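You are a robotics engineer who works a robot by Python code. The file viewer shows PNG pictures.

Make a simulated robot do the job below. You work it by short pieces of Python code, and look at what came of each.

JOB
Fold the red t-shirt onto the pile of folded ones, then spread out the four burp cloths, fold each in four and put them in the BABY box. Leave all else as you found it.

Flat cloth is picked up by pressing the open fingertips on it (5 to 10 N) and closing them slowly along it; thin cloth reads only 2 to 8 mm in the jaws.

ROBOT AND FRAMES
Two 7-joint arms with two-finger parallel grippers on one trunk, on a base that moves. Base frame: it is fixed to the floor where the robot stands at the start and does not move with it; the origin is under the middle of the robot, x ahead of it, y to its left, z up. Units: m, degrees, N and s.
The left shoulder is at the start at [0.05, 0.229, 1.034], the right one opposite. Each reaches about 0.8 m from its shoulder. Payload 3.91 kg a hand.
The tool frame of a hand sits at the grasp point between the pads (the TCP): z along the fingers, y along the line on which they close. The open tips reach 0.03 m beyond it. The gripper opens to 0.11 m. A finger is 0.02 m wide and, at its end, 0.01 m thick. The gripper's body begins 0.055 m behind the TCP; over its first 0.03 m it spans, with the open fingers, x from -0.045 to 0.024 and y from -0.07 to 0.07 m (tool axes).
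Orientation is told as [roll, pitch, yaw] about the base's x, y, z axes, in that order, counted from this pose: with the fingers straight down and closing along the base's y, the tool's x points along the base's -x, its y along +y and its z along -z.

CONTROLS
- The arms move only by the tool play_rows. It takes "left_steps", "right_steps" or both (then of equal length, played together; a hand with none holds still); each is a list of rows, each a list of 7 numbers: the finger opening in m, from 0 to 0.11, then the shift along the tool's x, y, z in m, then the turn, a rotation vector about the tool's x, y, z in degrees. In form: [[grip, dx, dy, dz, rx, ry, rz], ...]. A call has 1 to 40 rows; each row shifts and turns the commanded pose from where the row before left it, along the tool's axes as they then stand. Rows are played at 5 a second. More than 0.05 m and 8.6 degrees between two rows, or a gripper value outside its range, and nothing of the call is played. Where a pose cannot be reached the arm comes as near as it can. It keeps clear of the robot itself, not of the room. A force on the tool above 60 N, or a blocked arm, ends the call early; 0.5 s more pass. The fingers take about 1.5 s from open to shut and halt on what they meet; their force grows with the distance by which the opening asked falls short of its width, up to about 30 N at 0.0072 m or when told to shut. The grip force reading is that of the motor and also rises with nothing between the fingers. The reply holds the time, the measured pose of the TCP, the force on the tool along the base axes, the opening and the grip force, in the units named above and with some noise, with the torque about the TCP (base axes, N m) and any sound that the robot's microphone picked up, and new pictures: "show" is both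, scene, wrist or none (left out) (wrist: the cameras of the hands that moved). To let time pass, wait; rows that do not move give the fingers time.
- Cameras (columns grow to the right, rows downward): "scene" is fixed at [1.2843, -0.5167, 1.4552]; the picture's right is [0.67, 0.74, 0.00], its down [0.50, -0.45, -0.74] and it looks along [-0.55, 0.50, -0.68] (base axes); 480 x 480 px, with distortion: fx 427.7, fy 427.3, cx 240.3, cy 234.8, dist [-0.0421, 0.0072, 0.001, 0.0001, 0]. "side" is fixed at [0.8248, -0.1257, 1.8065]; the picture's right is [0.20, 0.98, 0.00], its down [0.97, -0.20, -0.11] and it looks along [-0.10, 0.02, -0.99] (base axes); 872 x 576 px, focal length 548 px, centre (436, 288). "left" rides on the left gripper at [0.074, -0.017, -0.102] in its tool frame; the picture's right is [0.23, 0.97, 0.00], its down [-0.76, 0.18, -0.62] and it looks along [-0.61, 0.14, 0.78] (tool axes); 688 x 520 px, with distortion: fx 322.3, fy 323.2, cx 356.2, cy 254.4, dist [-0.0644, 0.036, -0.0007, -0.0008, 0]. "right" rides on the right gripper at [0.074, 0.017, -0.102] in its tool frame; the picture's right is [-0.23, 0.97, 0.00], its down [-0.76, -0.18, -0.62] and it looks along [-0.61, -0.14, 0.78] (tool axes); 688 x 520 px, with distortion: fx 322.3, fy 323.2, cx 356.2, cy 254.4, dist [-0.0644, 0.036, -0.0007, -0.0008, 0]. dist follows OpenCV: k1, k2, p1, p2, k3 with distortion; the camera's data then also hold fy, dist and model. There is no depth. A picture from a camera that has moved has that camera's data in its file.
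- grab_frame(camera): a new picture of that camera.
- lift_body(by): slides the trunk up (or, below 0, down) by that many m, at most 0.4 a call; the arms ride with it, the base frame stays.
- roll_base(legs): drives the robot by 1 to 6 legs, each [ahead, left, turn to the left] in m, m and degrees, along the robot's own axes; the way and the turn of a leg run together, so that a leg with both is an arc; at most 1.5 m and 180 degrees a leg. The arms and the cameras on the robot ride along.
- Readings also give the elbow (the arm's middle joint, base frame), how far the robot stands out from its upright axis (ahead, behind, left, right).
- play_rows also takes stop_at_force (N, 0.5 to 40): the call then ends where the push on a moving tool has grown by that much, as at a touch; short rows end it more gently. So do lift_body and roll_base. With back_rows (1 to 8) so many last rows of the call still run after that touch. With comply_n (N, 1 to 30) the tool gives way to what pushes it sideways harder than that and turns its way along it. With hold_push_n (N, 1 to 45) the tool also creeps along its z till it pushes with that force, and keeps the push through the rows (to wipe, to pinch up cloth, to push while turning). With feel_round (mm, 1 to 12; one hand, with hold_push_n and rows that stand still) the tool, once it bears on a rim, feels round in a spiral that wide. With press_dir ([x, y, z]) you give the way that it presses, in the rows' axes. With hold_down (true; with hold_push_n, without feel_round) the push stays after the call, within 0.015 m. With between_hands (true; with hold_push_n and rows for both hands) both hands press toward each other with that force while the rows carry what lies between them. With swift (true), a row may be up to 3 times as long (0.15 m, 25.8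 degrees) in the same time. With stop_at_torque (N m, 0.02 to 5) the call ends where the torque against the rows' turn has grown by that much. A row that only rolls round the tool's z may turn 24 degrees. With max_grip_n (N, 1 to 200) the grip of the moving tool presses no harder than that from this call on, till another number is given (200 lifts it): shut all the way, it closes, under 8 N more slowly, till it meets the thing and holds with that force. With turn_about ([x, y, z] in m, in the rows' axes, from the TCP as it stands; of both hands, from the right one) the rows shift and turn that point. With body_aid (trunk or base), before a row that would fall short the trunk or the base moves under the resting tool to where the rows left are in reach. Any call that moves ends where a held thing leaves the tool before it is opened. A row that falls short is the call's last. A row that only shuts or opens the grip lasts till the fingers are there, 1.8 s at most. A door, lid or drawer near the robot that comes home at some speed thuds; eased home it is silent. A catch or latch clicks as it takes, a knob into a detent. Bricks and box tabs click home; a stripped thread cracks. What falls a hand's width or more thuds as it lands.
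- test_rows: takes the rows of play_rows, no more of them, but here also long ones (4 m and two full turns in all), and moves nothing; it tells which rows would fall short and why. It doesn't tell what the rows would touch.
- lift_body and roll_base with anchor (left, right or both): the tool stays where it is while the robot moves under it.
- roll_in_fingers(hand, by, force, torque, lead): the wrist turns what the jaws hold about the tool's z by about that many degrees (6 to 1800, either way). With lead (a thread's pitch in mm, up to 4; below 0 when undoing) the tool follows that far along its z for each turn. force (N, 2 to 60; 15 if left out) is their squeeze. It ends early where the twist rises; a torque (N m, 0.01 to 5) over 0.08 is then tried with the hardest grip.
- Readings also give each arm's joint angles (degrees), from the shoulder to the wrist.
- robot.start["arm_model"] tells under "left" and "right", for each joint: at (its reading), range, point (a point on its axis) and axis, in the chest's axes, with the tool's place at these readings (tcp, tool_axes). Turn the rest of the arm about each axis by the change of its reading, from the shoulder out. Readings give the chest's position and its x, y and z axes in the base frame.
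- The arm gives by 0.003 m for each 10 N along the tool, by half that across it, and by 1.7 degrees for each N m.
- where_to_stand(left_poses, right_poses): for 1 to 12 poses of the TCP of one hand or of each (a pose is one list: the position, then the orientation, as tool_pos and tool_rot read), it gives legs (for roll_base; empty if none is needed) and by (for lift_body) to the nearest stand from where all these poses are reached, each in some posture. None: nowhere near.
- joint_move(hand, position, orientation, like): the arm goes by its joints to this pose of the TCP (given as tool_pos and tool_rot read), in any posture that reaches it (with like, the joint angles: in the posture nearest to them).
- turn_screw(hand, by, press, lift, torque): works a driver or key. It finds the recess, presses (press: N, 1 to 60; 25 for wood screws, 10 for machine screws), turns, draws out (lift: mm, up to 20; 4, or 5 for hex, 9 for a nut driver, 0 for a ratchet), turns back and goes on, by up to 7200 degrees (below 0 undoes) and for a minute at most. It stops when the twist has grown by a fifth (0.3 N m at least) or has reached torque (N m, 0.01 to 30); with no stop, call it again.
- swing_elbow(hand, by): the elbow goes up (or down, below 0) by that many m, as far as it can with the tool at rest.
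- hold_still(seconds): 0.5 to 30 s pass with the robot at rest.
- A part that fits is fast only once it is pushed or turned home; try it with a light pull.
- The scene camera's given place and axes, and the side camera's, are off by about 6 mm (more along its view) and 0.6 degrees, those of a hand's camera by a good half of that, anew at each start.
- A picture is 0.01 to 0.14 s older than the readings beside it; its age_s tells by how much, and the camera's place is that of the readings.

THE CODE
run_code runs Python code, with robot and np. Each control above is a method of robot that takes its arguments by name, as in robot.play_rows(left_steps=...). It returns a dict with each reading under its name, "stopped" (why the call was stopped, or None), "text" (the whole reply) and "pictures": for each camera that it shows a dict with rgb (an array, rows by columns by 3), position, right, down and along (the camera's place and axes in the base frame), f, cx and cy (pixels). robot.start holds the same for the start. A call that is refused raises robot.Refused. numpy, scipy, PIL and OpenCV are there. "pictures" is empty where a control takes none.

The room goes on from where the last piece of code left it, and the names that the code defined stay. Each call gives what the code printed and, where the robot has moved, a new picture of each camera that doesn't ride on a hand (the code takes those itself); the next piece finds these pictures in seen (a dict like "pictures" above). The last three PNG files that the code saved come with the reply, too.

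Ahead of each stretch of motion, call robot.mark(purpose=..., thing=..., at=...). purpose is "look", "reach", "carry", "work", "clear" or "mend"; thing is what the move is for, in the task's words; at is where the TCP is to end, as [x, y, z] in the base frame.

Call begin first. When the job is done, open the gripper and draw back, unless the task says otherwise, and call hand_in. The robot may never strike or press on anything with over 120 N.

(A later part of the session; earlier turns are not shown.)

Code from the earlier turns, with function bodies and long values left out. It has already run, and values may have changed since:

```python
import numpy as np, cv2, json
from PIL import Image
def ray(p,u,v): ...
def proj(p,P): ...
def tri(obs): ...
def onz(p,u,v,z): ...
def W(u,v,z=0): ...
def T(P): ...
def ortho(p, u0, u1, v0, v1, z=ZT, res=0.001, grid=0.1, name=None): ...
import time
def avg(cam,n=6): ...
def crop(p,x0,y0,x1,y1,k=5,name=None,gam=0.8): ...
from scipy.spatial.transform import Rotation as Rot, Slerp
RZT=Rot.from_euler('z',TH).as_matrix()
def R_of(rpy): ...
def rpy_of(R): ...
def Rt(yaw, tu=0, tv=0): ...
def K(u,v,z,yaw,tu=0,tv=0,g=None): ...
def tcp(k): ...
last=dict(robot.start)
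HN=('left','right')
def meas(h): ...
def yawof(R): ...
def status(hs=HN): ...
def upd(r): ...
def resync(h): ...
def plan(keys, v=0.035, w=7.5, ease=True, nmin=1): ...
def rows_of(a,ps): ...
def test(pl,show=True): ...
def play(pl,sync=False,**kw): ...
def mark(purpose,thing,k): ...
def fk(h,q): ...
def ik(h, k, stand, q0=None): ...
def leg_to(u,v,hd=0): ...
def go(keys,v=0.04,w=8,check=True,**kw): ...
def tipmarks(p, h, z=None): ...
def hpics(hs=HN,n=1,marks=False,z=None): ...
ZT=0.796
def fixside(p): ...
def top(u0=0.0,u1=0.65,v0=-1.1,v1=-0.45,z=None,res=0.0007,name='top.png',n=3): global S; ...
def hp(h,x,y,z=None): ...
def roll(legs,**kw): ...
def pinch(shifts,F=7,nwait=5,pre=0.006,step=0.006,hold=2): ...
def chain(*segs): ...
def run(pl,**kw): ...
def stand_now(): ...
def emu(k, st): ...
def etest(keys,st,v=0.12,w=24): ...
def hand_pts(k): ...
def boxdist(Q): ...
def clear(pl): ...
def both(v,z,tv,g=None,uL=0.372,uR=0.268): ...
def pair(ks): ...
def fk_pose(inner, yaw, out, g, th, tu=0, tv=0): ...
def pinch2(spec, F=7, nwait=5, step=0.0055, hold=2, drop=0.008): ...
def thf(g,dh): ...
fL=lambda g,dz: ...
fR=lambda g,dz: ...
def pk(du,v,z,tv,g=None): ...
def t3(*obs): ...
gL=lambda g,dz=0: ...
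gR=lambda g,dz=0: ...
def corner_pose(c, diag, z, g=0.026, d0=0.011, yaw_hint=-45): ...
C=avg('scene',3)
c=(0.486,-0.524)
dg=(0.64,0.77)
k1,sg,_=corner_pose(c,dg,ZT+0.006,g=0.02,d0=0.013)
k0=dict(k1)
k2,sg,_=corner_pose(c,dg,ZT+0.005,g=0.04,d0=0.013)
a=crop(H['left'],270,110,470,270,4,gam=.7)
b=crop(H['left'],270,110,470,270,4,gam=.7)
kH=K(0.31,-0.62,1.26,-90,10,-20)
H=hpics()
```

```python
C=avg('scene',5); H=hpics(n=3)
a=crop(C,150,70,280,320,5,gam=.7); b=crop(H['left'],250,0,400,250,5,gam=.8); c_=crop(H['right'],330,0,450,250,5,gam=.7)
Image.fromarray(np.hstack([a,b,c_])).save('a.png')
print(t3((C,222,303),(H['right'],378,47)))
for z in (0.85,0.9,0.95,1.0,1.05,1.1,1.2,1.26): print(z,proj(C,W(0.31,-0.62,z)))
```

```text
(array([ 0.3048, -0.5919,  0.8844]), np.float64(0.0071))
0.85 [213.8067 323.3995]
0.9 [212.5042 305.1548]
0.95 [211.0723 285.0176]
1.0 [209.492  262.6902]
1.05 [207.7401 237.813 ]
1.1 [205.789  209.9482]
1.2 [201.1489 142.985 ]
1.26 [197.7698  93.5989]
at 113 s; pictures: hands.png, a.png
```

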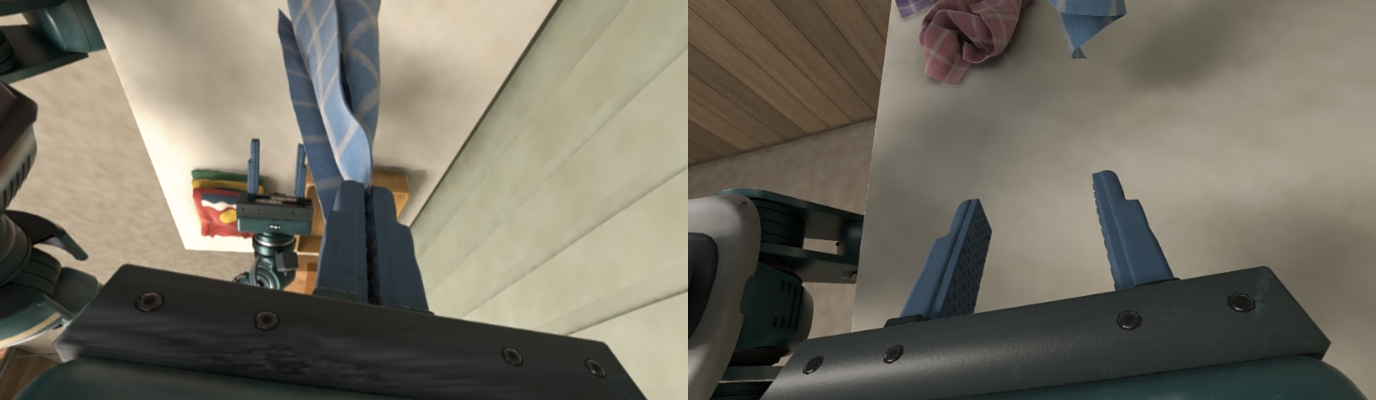

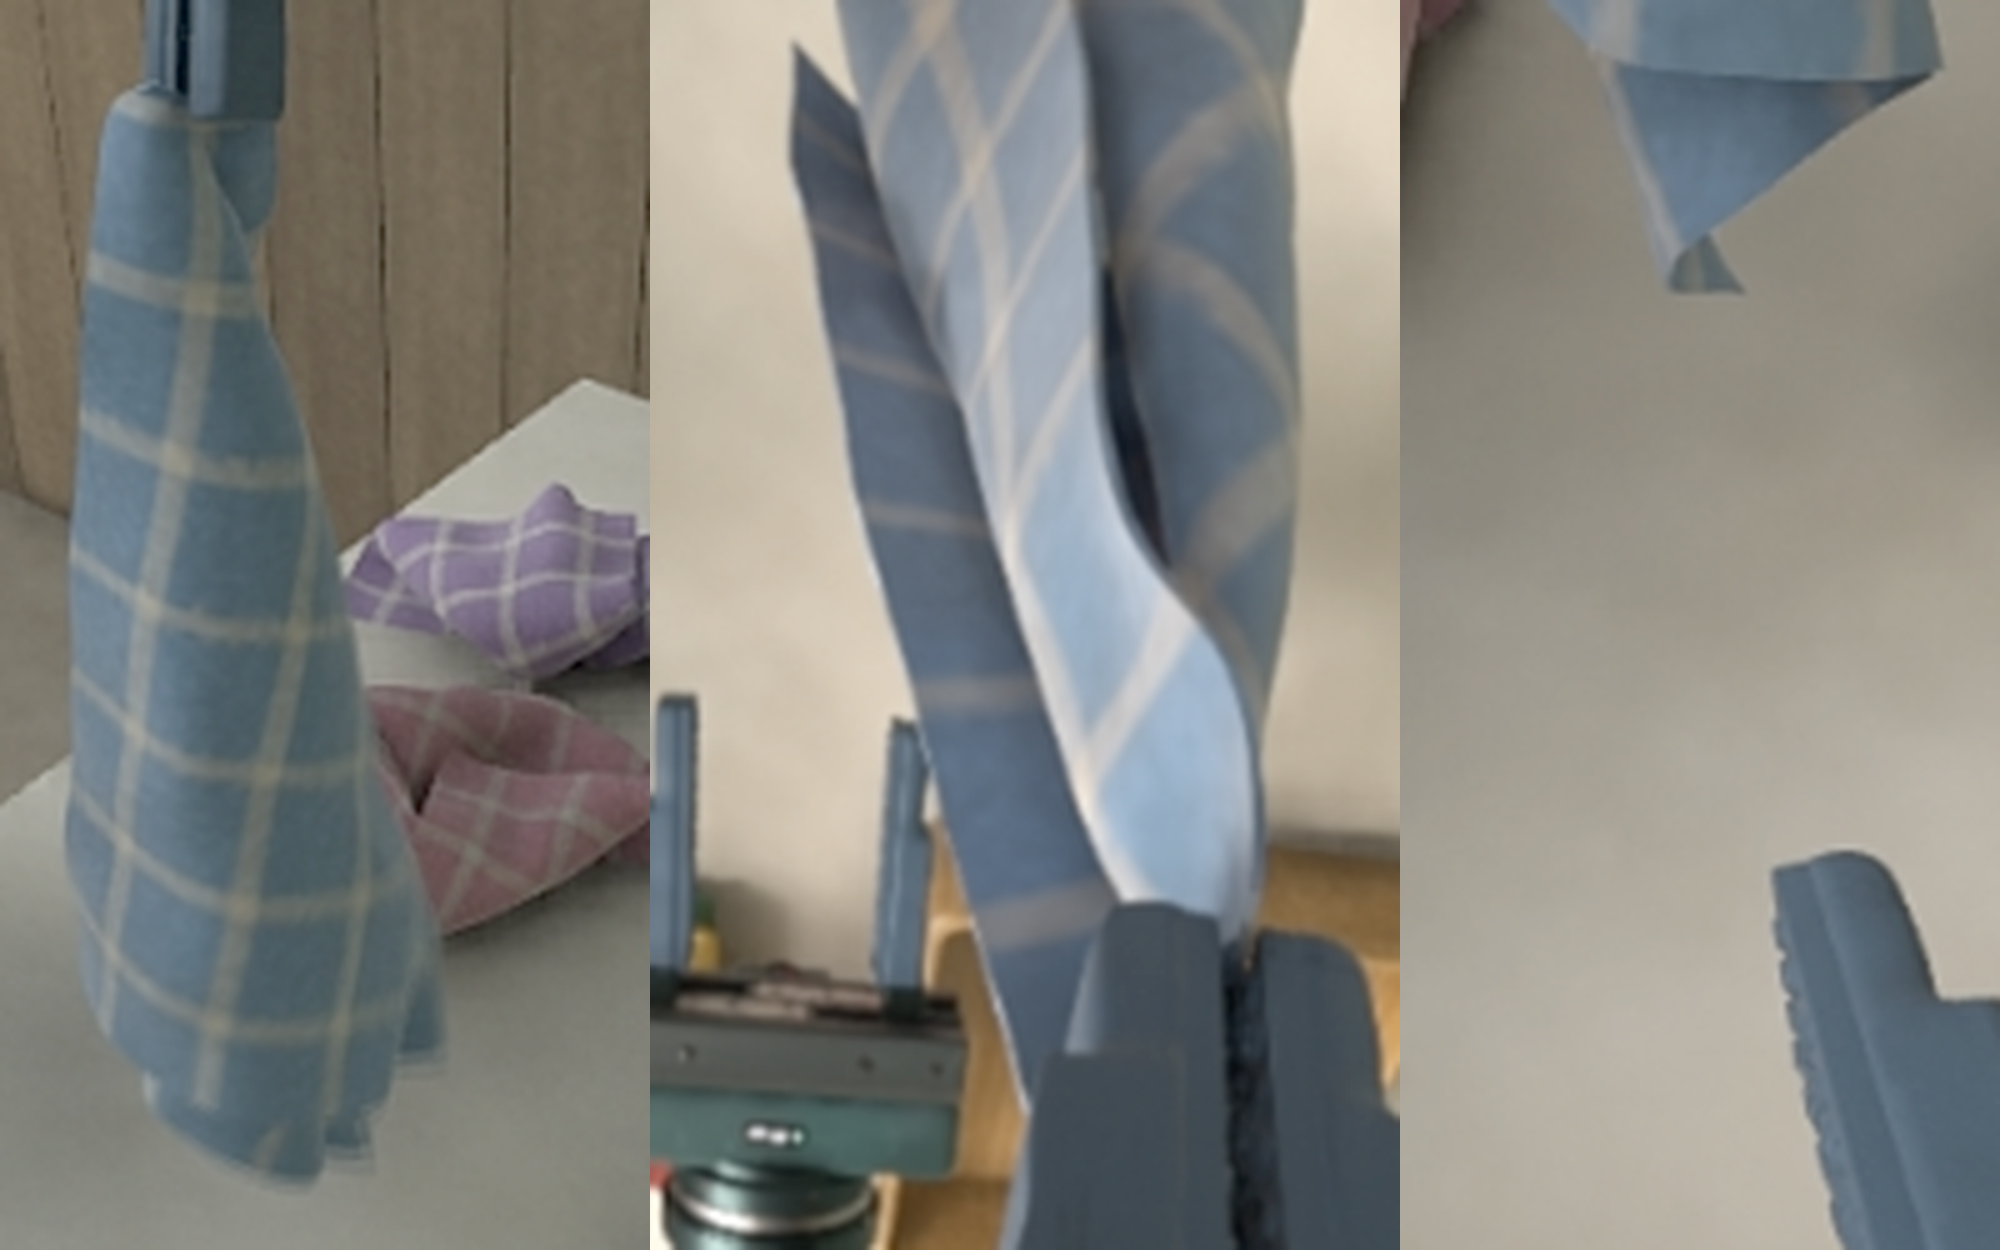

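```python
time.sleep(2.0)
C=avg('scene',1); H=hpics(n=1)
a=crop(C,150,70,280,320,5,gam=.7); b=crop(H['left'],250,0,400,250,5,gam=.8); c_=crop(H['right'],330,0,450,250,5,gam=.7)
Image.fromarray(np.hstack([a,b,c_])).save('a.png')
o,d=ray(H['left'],279,8); tp=meas('left')['tip']
for t_ in np.arange(0.34,0.46,0.02): X=o+t_*d; print(np.round(T(X),3),round(np.linalg.norm(X-tp),3),np.round(proj(C,X)))
```

```text
[ 0.266 -0.639  1.039] 0.225 [176. 238.]
[ 0.266 -0.647  1.02 ] 0.244 [174. 251.]
[ 0.266 -0.655  1.002] 0.263 [171. 262.]
[ 0.265 -0.662  0.983] 0.282 [169. 274.]
[ 0.265 -0.67   0.965] 0.301 [166. 285.]
[ 0.265 -0.678  0.946] 0.32 [164. 296.]
at 113 s; pictures: hands.png, a.png
```

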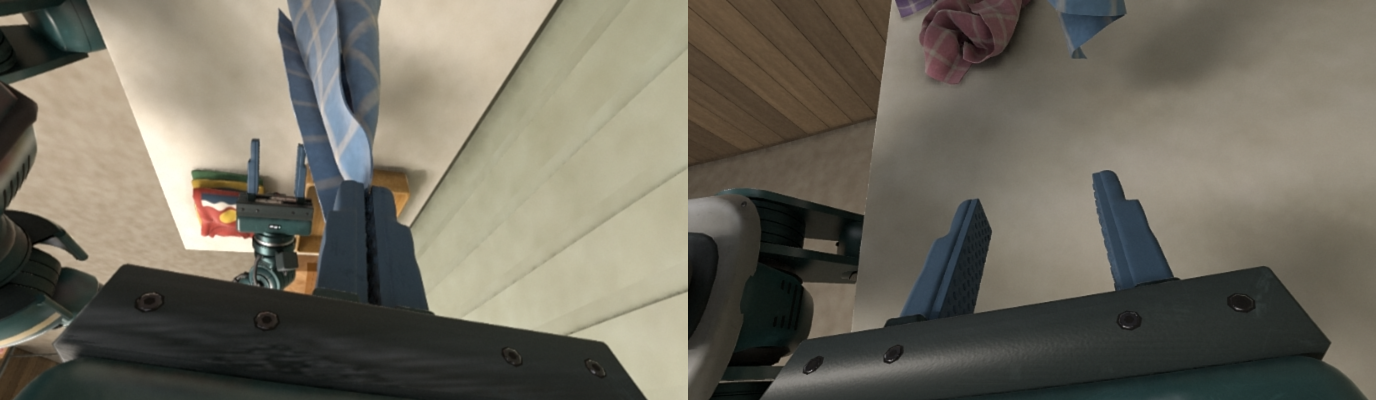

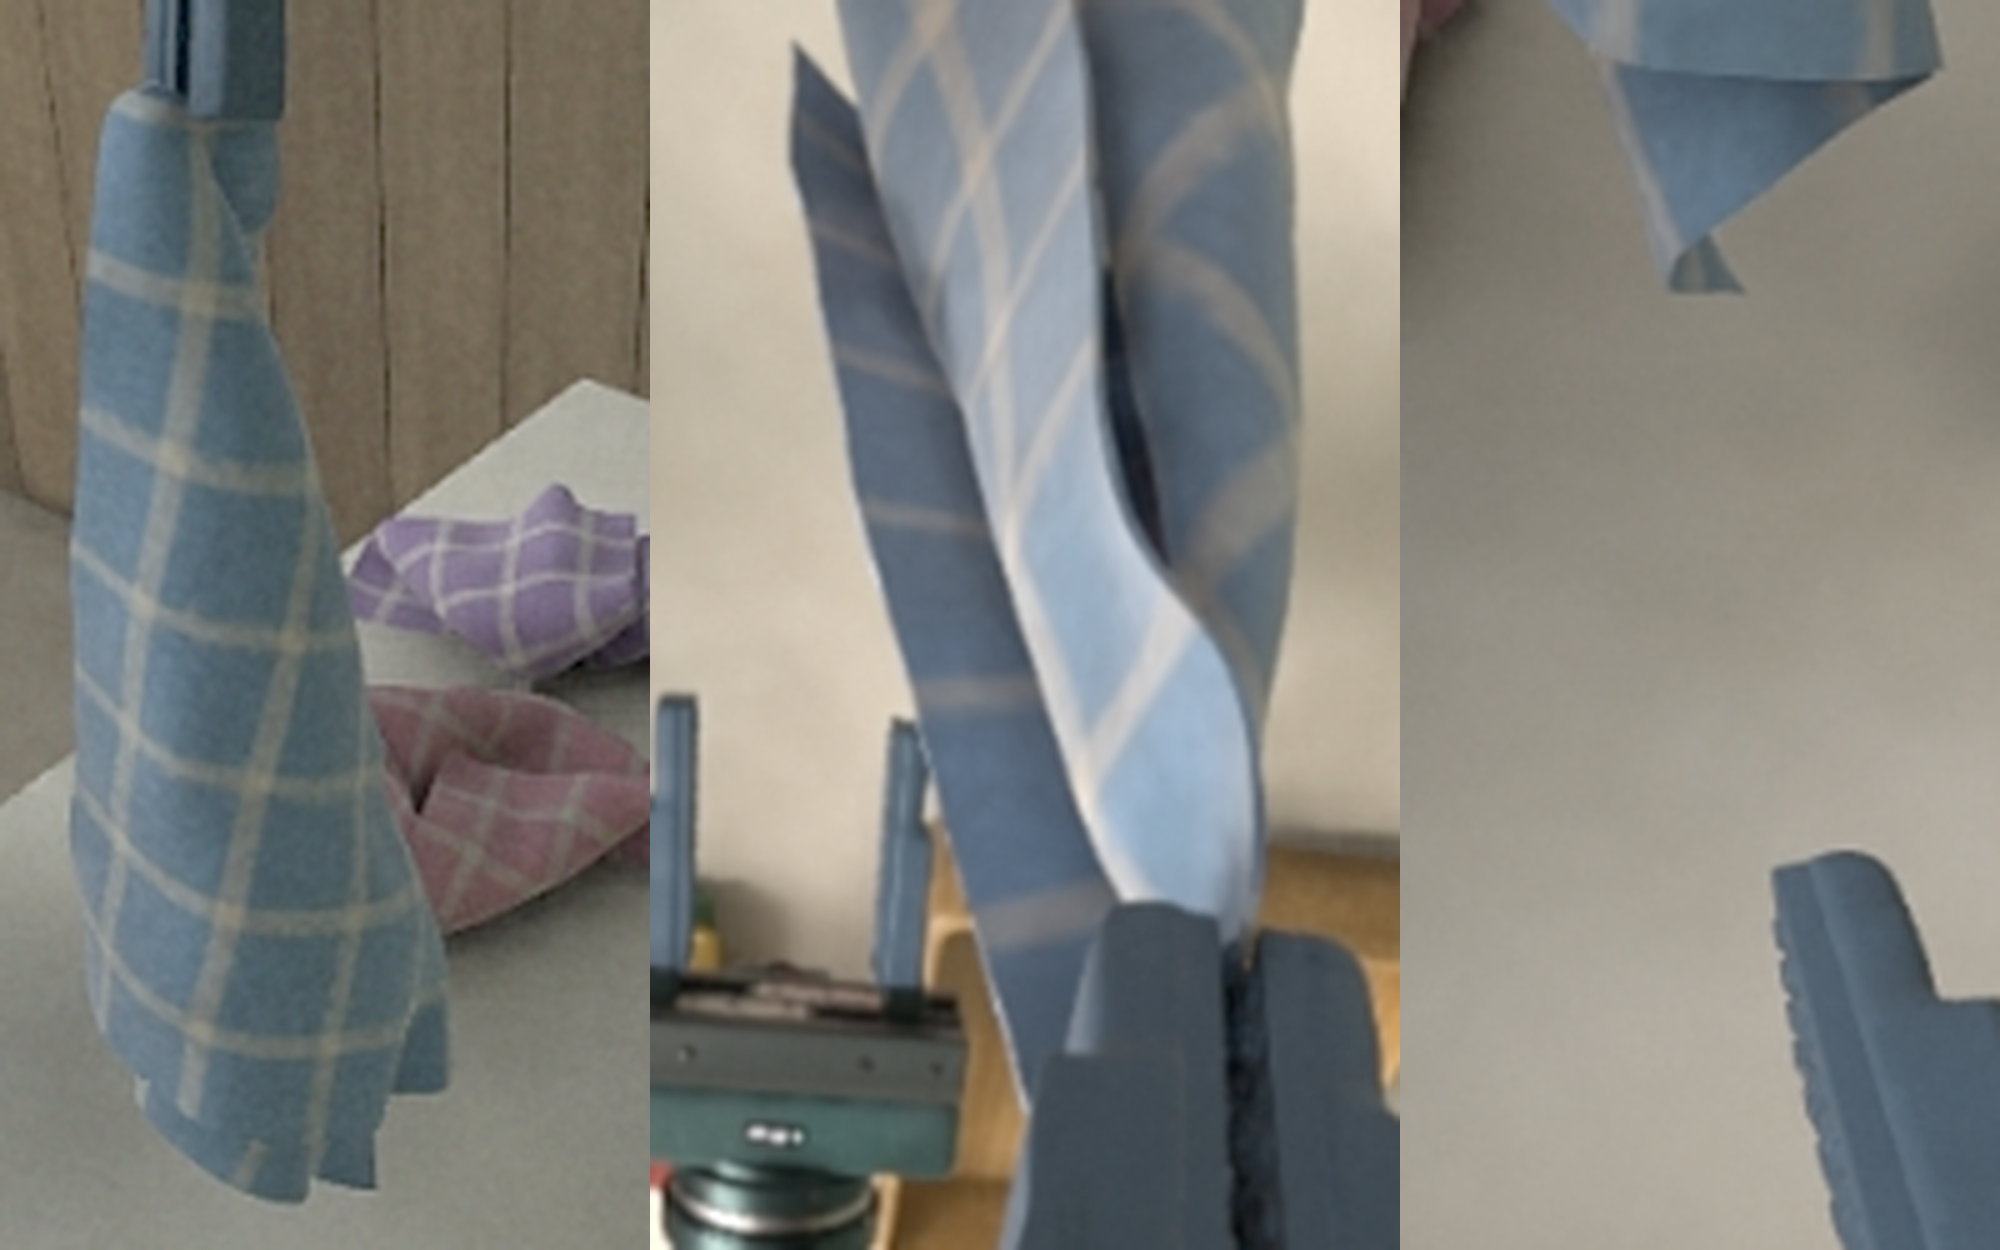

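```python
def KD(tip,bear,elev,g=None,roll=0):
    # fingers point along bearing (deg from +u toward +v), elev below 0 is down; camera on top
    b,e=np.radians([bear,elev]); z=np.array([np.cos(b)*np.cos(e),np.sin(b)*np.cos(e),np.sin(e)])
    x=np.array([-np.cos(b)*np.sin(e),-np.sin(b)*np.sin(e),np.cos(e)]); y=np.cross(z,x)
    return dict(tip=W(*tip),R=RZT@np.c_[x,y,z]@Rot.from_euler('z',roll,degrees=True).as_matrix(),g=g)
kL=K(0.32,-0.60,1.235,5,20,5); kR=KD((0.305,-0.735,0.985),60,-10,g=0.04)
mark('reach','burp cloths (blue)',kR)
go({'left':[kL],'right':[kR]},v=0.03,w=6)
time.sleep(2.4); status()
```

```text
left tip [ 0.3194 -0.6003  1.233 ] yaw 4 dir [ 0.34  0.09 -0.94] err mm [-0.5 -0.4 -2. ] F [-0.4, -1.9, -0.4] gap 0.0023 gf 29.8 q [144.0, 34.1, -105.5, 91.9, 115.1, -97.9, 58.6] elb [ 0.08 -0.39  1.35]
right tip [ 0.3058 -0.7348  0.9852] yaw -121 dir [ 0.49  0.85 -0.18] err mm [0.8 0.4 0.2] F [2.3, -1.7, 0.7] gap 0.0399 gf 0.0 q [102.4, 37.8, -128.0, 126.5, -41.8, -33.0, -48.6] elb [ 0.17 -1.18  1.18]
t 117.1 stopped None chest [-0.1321 -0.7726  1.1351]
at 117 s; pictures: scene, side
```

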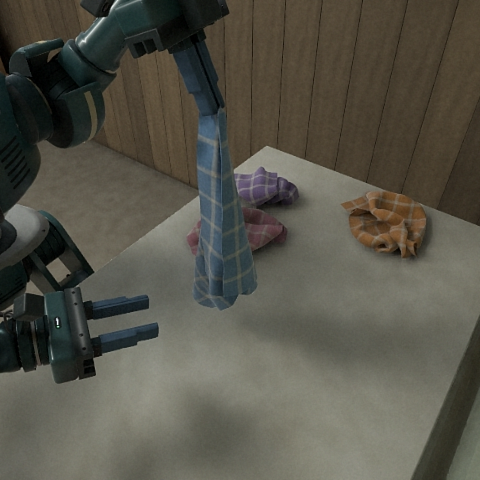

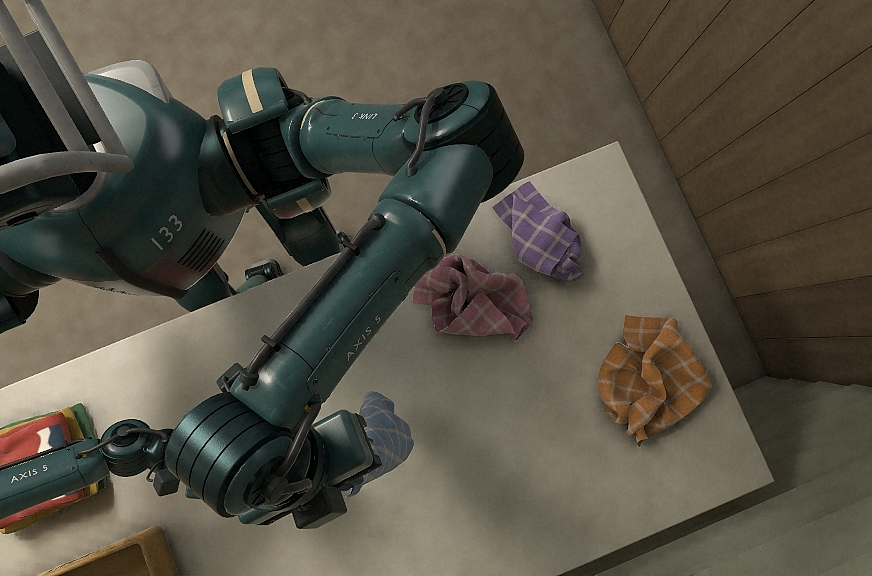

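```python
def look3(cb=(150,70,300,340),lb=(250,0,450,270),rb=(250,0,450,270),k=4):
    global C,H
    C=avg('scene',1); H=hpics(n=1)
    ims=[crop(C,*cb,k,gam=.7),crop(H['left'],*lb,k,gam=.8),crop(H['right'],*rb,k,gam=.7)]
    hh=max(i.shape[0] for i in ims); out=[]
    for im,b in zip(ims,(cb,lb,rb)):
        im=np.ascontiguousarray(np.pad(im,((0,hh-im.shape[0]),(0,4),(0,0))))
        for x in range((b[0]//20+1)*20,b[2],20):
            cv2.line(im,(int((x-b[0]+.5)*k),0),(int((x-b[0]+.5)*k),8),(255,255,0),1); cv2.putText(im,str(x),(int((x-b[0])*k)-12,20),0,0.4,(255,255,0),1)
        for y in range((b[1]//20+1)*20,b[3],20):
            cv2.line(im,(0,int((y-b[1]+.5)*k)),(8,int((y-b[1]+.5)*k)),(255,255,0),1); cv2.putText(im,str(y),(10,int((y-b[1]+.5)*k)+4),0,0.4,(255,255,0),1)
        out.append(im)
    Image.fromarray(np.hstack(out)).save('a.png')
look3(cb=(160,80,310,350))
```

```text
at 118 s; pictures: hands.png
```

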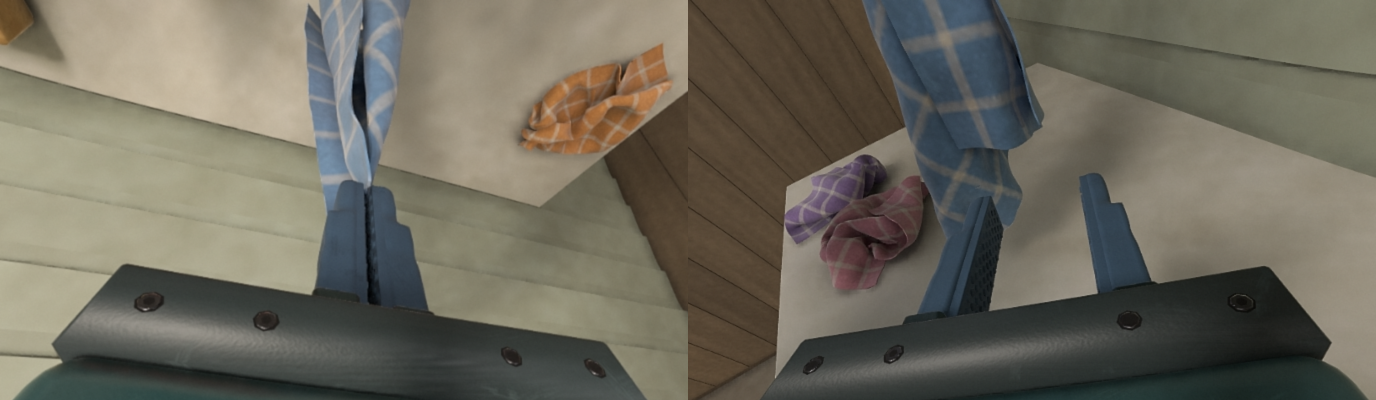

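```python
import os; print(os.getcwd(),[(f,os.path.getmtime(f)-time.time()) for f in os.listdir('.') if f.endswith('png')])
look3(cb=(170,90,290,330),lb=(280,0,430,240),rb=(160,0,380,240))
```

```text
/workdir/runs/start0 [('r.png', -1807.4748508930206), ('a.png', -10.346791744232178), ('top.png', -409.0828094482422), ('c.png', -1709.5588593482971), ('scene.png', -1884.3068678379059), ('hands.png', -10.998801708221436), ('left.png', -1612.6108627319336), ('r2.png', -1807.122871875763), ('o_side.png', -1864.182876110077), ('o_right.png', -1863.834878206253), ('side.png', -1903.5228819847107), ('b.png', -158.01882028579712), ('right.png', -1612.4228751659393)]
at 118 s; pictures: hands.png, a.png
```

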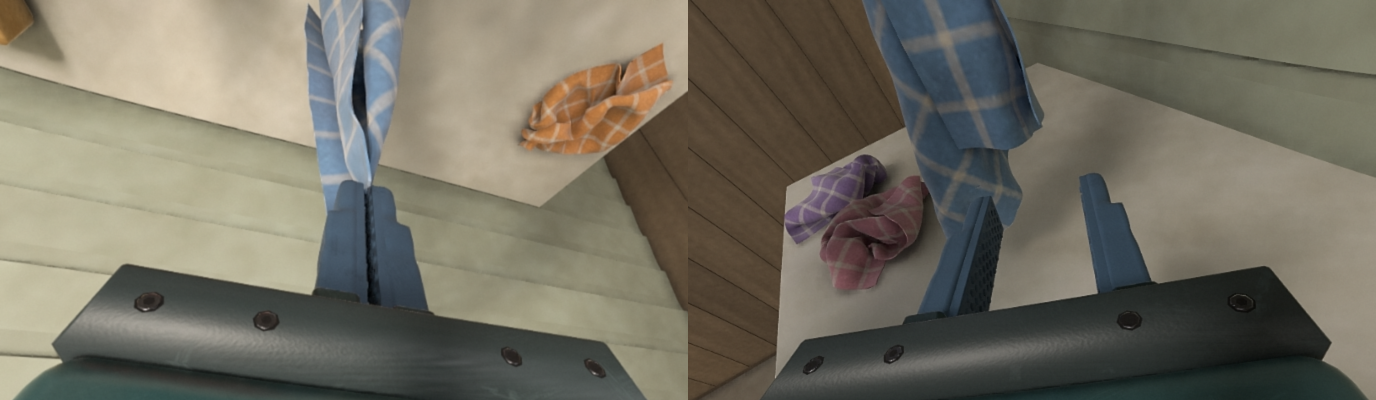

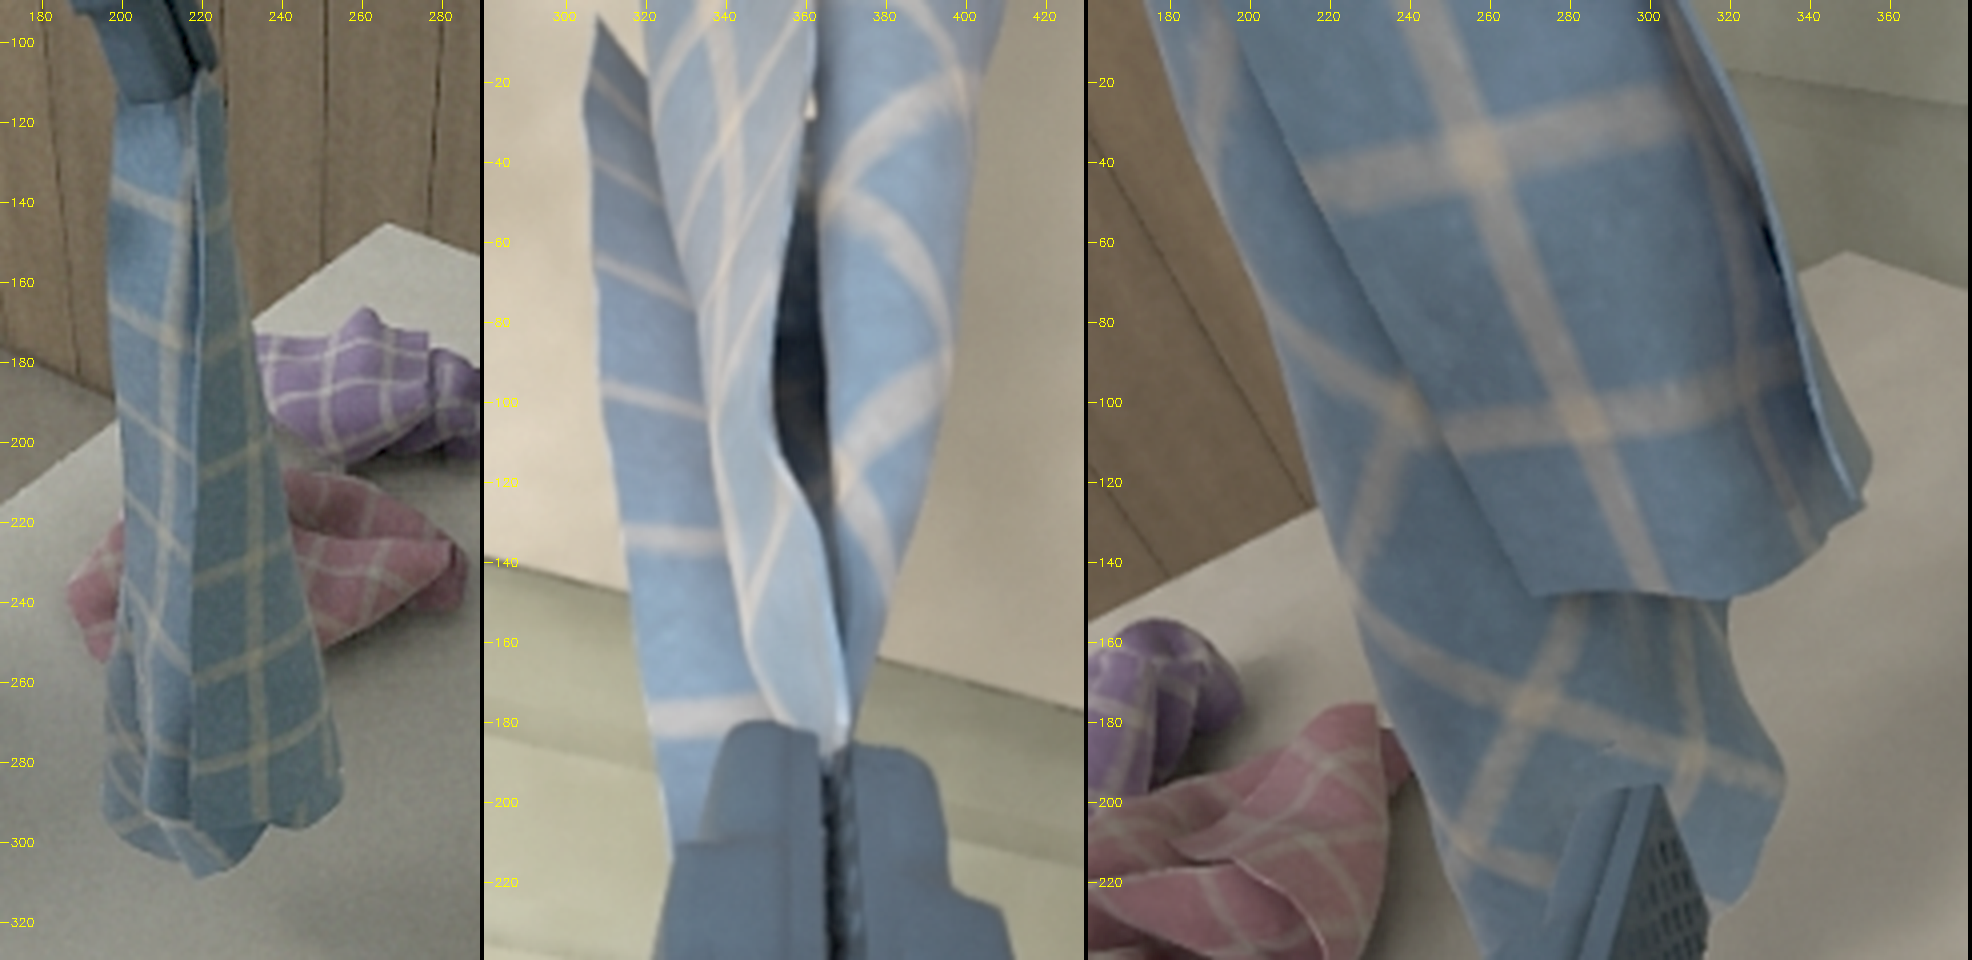

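```python
HL,HR=H['left'],H['right']
print('B',t3((C,217.5,293.5),(HR,354,126),(HL,308,3)),t3((HR,354,126),(HL,308,3)),t3((C,217.5,293.5),(HR,354,126)))
print('B edge up',t3((C,217.5,281),(HL,305,16)), t3((C,218,259),(HL,306,37)))
print('D',t3((C,206,292),(HR,271,148)))
print('flap',t3((C,235,295),(HL,318,16)),t3((C,235,295),(HR,355.5,116)))
print('D stripe x',t3((C,216.5,281),(HR,285,106)))
print('A',T(meas('left')['tip']))
```

```text
B (array([ 0.3486, -0.6468,  0.9769]), np.float64(0.006)) (array([ 0.3525, -0.6455,  0.9713]), np.float64(0.0026)) (array([ 0.3491, -0.6502,  0.9793]), np.float64(0.0049))
B edge up (array([ 0.3461, -0.6448,  1.0068]), np.float64(0.0003)) (array([ 0.3444, -0.64  ,  1.0454]), np.float64(0.0))
D (array([ 0.3076, -0.6341,  0.968 ]), np.float64(0.0153))
flap (array([ 0.3604, -0.6304,  0.9705]), np.float64(0.0039)) (array([ 0.3644, -0.6295,  0.9717]), np.float64(0.002))
D stripe x (array([ 0.3255, -0.6272,  0.9907]), np.float64(0.0097))
A [ 0.3194 -0.6003  1.233 ]
at 118 s; pictures: none, as the robot has not moved
```

```python
def along(B,bear,d,side=0,dz=0):
    b=np.radians(bear); return np.array(B)+d*np.array([np.cos(b),np.sin(b),0])+side*np.array([np.sin(b),-np.cos(b),0])+np.array([0,0,dz])
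B=np.array([0.350,-0.647,0.974]); be=54
k1=KD(along(B,be,-0.012,0.004,0.018),be,-10,g=0.026)
mark('reach','burp cloths (blue)',KD(along(B,be,0.022,0.004,0.013),be,-10))
go({'right':[KD(along(B,be,-0.05,0.004,0.018),be,-10,g=0.026),k1]},v=0.025); status(['right'])
look3(cb=(170,220,290,340),lb=(260,0,400,120),rb=(280,80,460,260),k=5)
```

```text
right tip [ 0.3469 -0.6589  0.9917] yaw -126 dir [ 0.58  0.8  -0.18] err mm [ 0.6  0.3 -0.3] F [2.4, -1.8, 0.2] gap 0.0258 gf 0.1 q [103.0, 19.1, -124.7, 115.2, -24.6, -42.0, -51.7] elb [ 0.21 -1.09  1.19]
t 119.3 stopped None chest [-0.1317 -0.7726  1.1361]
at 120 s; pictures: scene, side, hands.png
```

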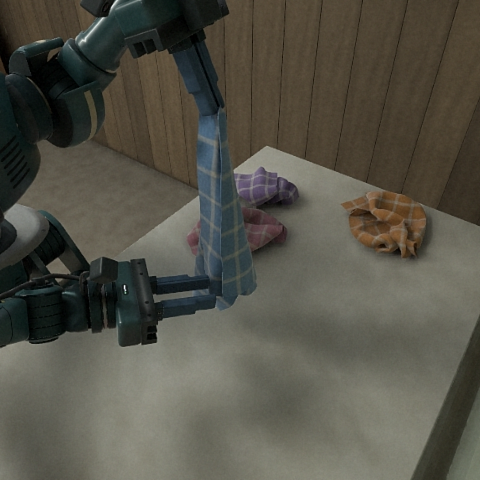

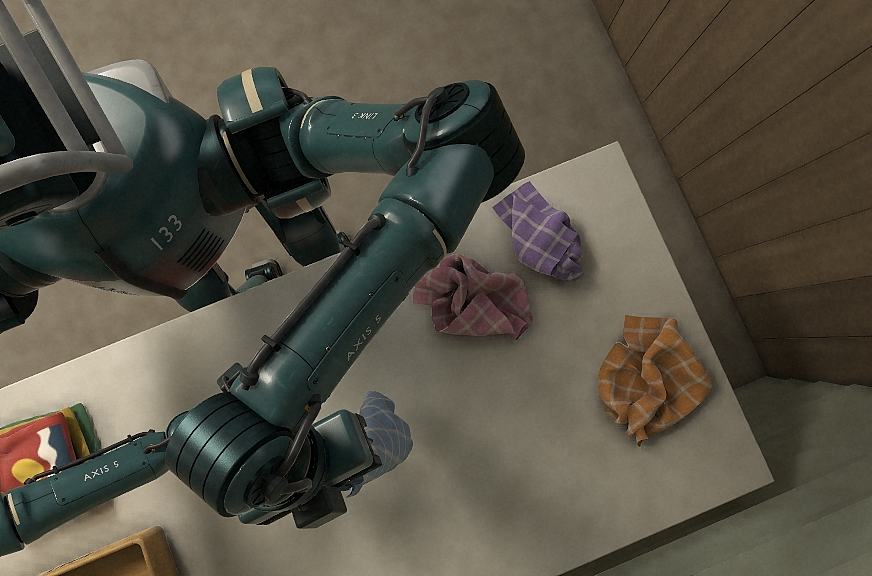

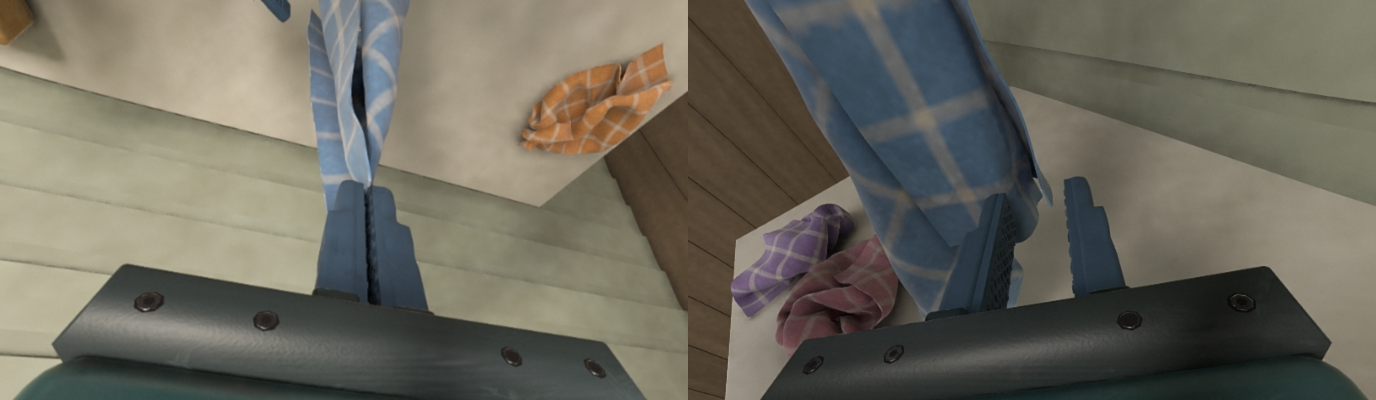

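View /workdir/runs/start0/a.png

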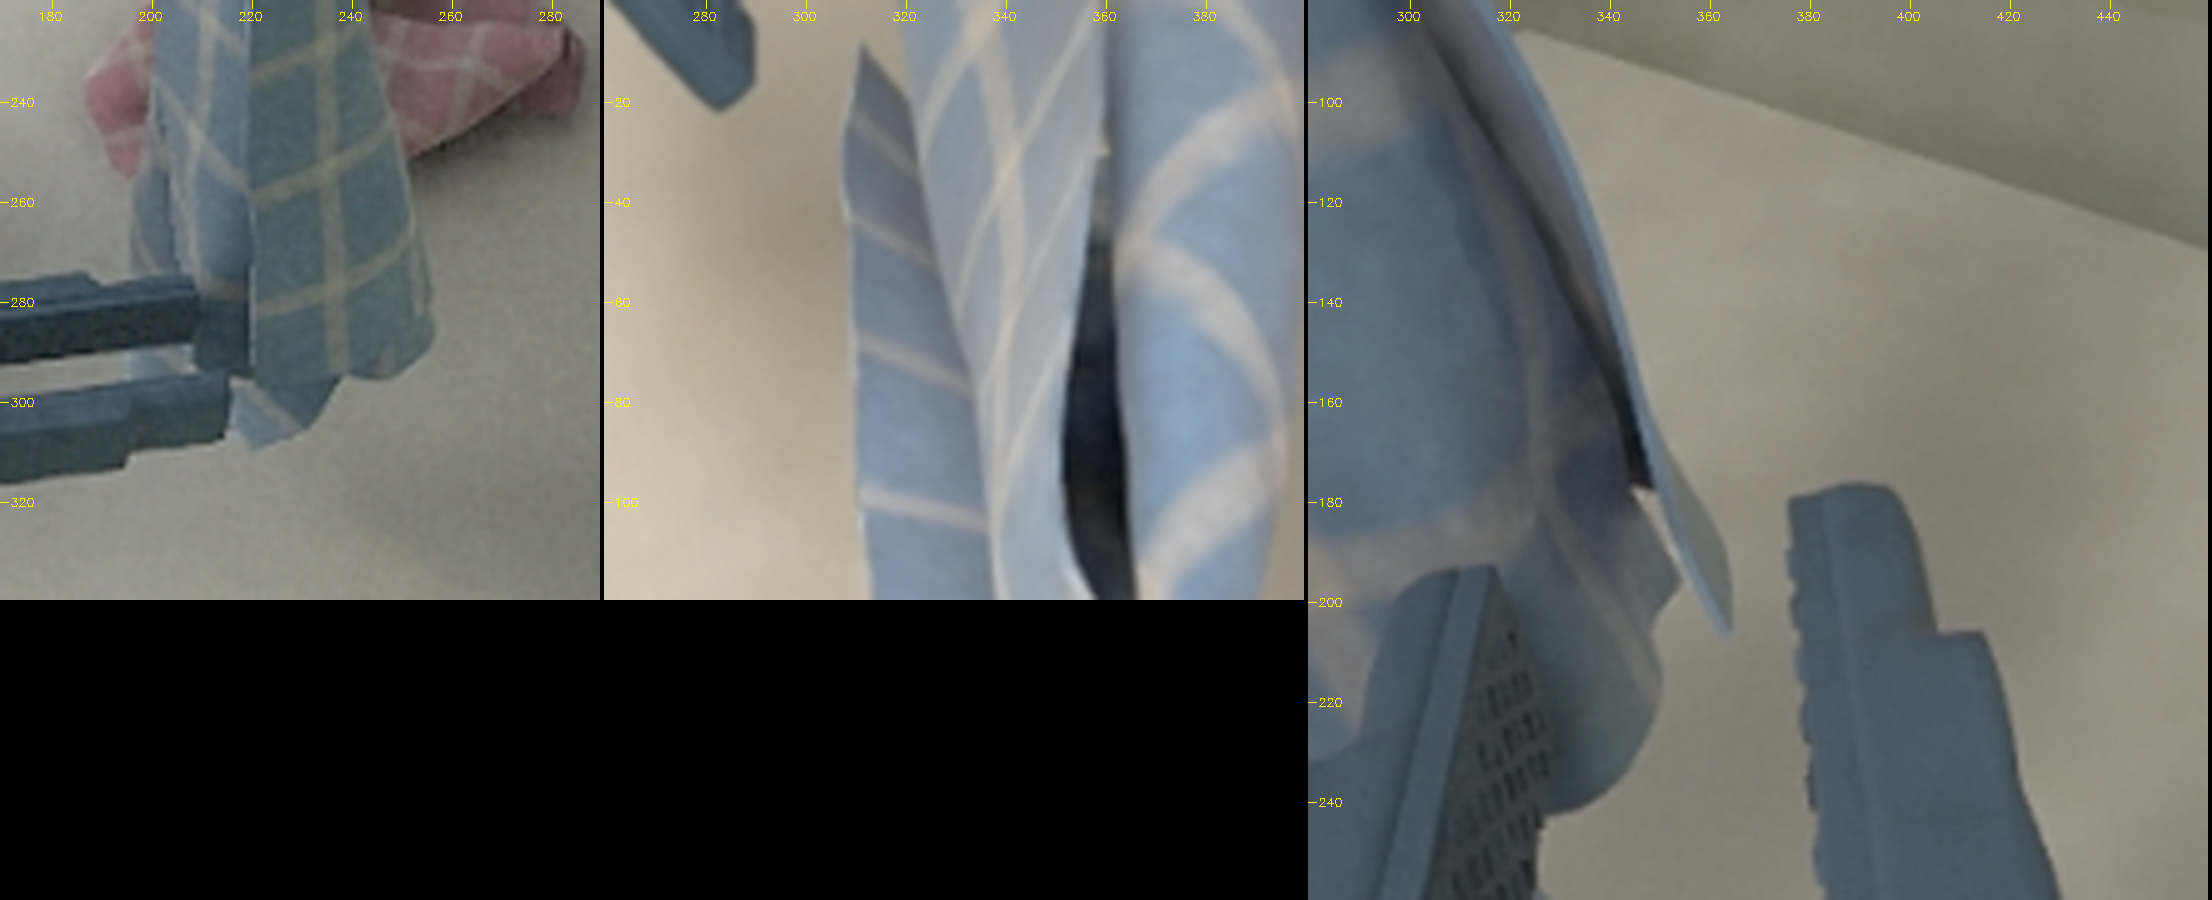

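```python
def fixcam(p,h):
    # small turn that puts the hand camera's own fingers where they belong
    p=dict(p); dx,dy={'right':(4.0,0.0),'left':(0.0,0.0)}[h]
    Rm=Rot.from_rotvec(np.array(p['down'])*dx/p['f']-np.array(p['right'])*dy/p['f']).as_matrix()
    for k in ('right','down','along'): p[k]=Rm@np.array(p[k])
    return p
def intool(h,X): m=meas(h); return np.round(m['R'].T@(np.array(X)-m['tip']),4)
HL,HR2=H['left'],fixcam(H['right'],'right')
m=meas('right'); g=last['right_finger_gap']
print([np.round(proj(HR2,m['tip']+m['R']@np.array([0.01,s_*g/2,0])),1) for s_ in (-1,1)])
for nm,obs in dict(B=[(HR2,364,207),(HL,311,8),(C,219.5,295)],B2=[(HR2,364,207),(HL,311,8)],B3=[(HR2,364,207),(C,219.5,295)],Dx=[(HR2,326,182),(fixcam(HR,'right'),324,95)],Dx1=[(HR2,267,203),(fixcam(HR,'right'),285,106)],Dbot=[(HR2,350,215),(fixcam(HR,'right'),341,135)]).items():
    X,e=tri(obs); print(nm,np.round(T(X),4),intool('right',X),np.round(max(e),4))
```

```text
[array([322.4, 191.2]), array([378.3, 179.3])]
B [ 0.3522 -0.6452  0.9779] [-0.0112 -0.0037  0.0164] 0.006
B2 [ 0.3574 -0.6419  0.9698] [-0.0181 -0.0014  0.0234] 0.0035
B3 [ 0.3532 -0.6519  0.984 ] [-0.0059  0.001   0.0105] 0.0028
Dx [ 0.3452 -0.6395  0.9971] [ 0.0078 -0.0128  0.0135] 0.0001
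Dx1 [ 0.3176 -0.6328  1.    ] [ 0.0087 -0.039   0.0024] 0.0017
Dbot [ 0.3556 -0.6289  0.9597] [-0.0264 -0.0105  0.0346] 0.0018
at 120 s; pictures: none, as the robot has not moved
```

```python
NF=[0]
def sv(im):
    NF[0]+=1; Image.fromarray(im).save(f'p{NF[0]}.png'); time.sleep(0.05)
def ticks(im,b,k):
    im=np.ascontiguousarray(im)
    for x in range((b[0]//20+1)*20,b[2],20):
        cv2.line(im,(int((x-b[0]+.5)*k),0),(int((x-b[0]+.5)*k),8),(255,255,0),1); cv2.putText(im,str(x),(int((x-b[0])*k)-12,20),0,0.4,(255,255,0),1)
    for y in range((b[1]//20+1)*20,b[3],20):
        cv2.line(im,(0,int((y-b[1]+.5)*k)),(8,int((y-b[1]+.5)*k)),(255,255,0),1); cv2.putText(im,str(y),(10,int((y-b[1]+.5)*k)+4),0,0.4,(255,255,0),1)
    return im
def side_by(ims):
    hh=max(i.shape[0] for i in ims); return np.hstack([np.pad(i,((0,hh-i.shape[0]),(0,4),(0,0))) for i in ims])
def look3(cb=(150,70,300,340),lb=(250,0,450,270),rb=(250,0,450,270),k=4):
    global C,H,HL,HR
    C=avg('scene',1); H={h:fixcam(avg(h,1),h) for h in HN}; HL,HR=H['left'],H['right']
    sv(side_by([ticks(crop(p,*b,k,gam=.75),b,k) for p,b in ((C,cb),(HL,lb),(HR,rb)) if b]))
m=meas('right'); B=T(m['tip']+m['R']@np.array([-0.013,-0.001,0.018])); print(B); be=47
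go({'right':[KD(along(B,be,-0.006,0.0055,0.013),be,-10,g=0.022),KD(along(B,be,0.02,0.0055,0.011),be,-10,g=0.022)]},v=0.01,w=3); status(['right'])
look3(cb=(170,230,290,340),lb=(260,0,380,110),rb=(290,130,430,260),k=5)
```

```text
[ 0.3551 -0.6457  0.9758]
right tip [ 0.3735 -0.6353  0.9861] yaw -134 dir [ 0.67  0.72 -0.18] err mm [ 0.8 -0.2 -0.6] F [2.1, -2.0, -0.2] gap 0.0232 gf 0.0 q [101.7, 11.4, -123.5, 108.8, -15.6, -48.2, -54.3] elb [ 0.22 -1.05  1.19]
t 121.5 stopped None chest [-0.1318 -0.7724  1.1361]
at 122 s; pictures: scene, side, p1.png
```

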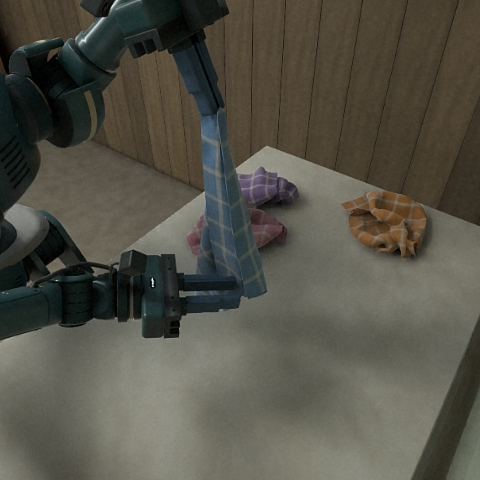

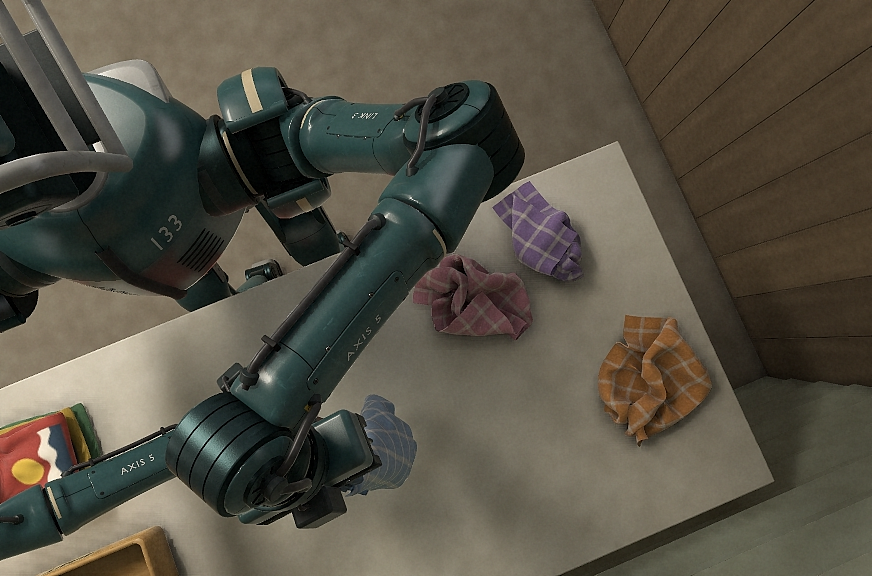

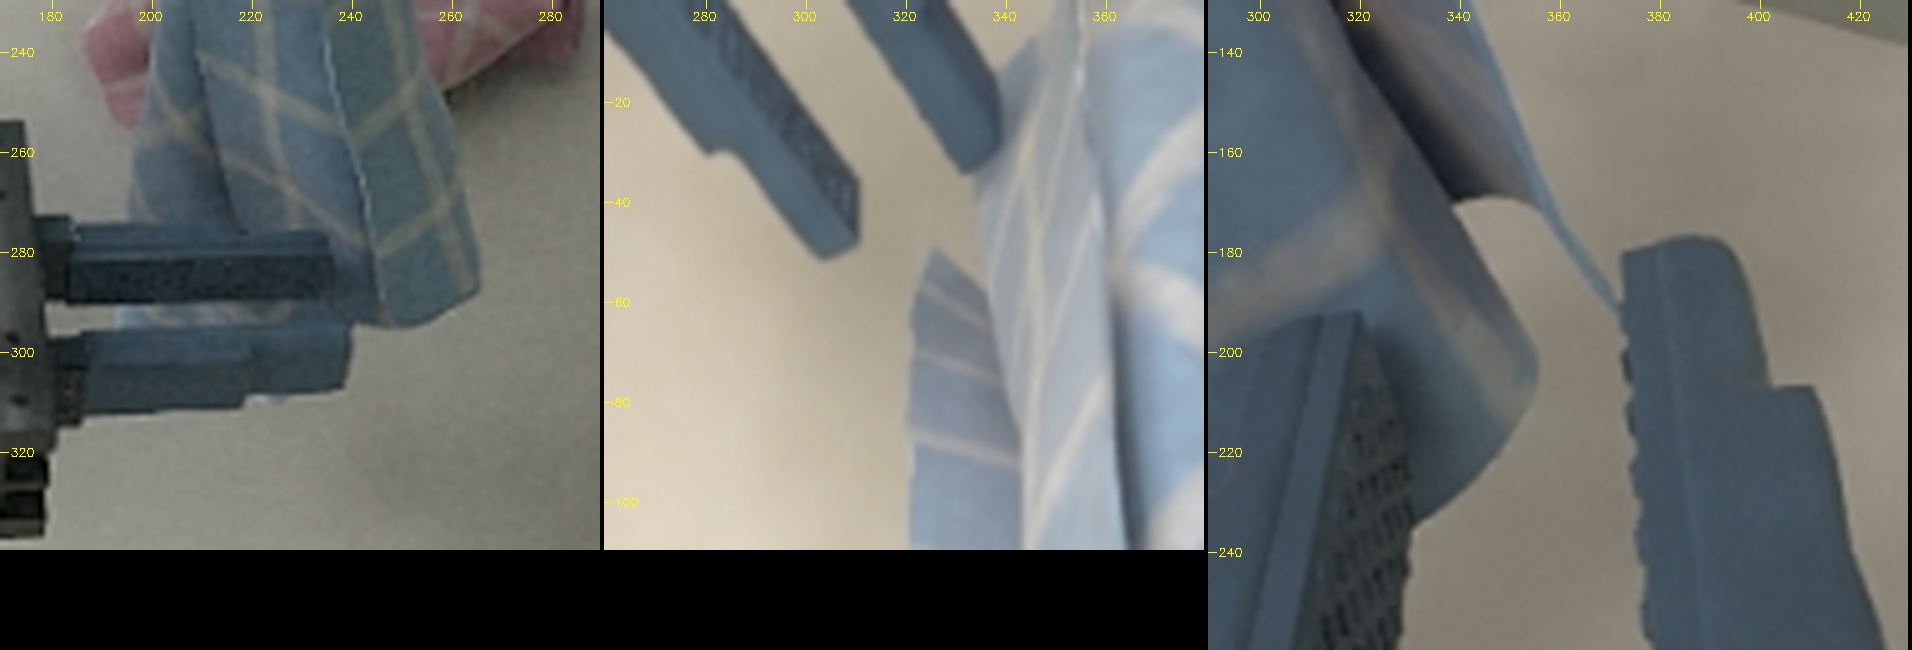

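```python
kR=KD((0.255,-0.725,0.985),55,-10,g=0.03); kL=K(0.33,-0.60,1.235,55,12,12)
mark('mend','burp cloths (blue)',kR)
go({'left':[K(0.32,-0.60,1.235,8,20,5),kL],'right':[KD((0.335,-0.677,0.988),48,-10,g=0.026),kR]},v=0.025,w=5)
time.sleep(2.4); status()
```

```text
left tip [ 0.3292 -0.6004  1.2328] yaw 55 dir [ 0.2   0.21 -0.96] err mm [-0.7 -0.5 -2.2] F [-0.4, -1.1, -0.4] gap 0.0023 gf 30.2 q [145.6, 24.6, -114.1, 81.1, 120.6, -102.8, 101.7] elb [ 0.09 -0.43  1.37]
right tip [ 0.256  -0.725   0.9849] yaw -125 dir [ 0.57  0.81 -0.17] err mm [ 1.   0.2 -0.1] F [2.3, -1.8, 0.4] gap 0.0289 gf 0.1 q [99.0, 34.2, -127.1, 137.1, -29.2, -50.2, -63.2] elb [ 0.18 -1.16  1.17]
t 125.4 stopped None chest [-0.1316 -0.7727  1.1354]
at 125 s; pictures: scene, side
```

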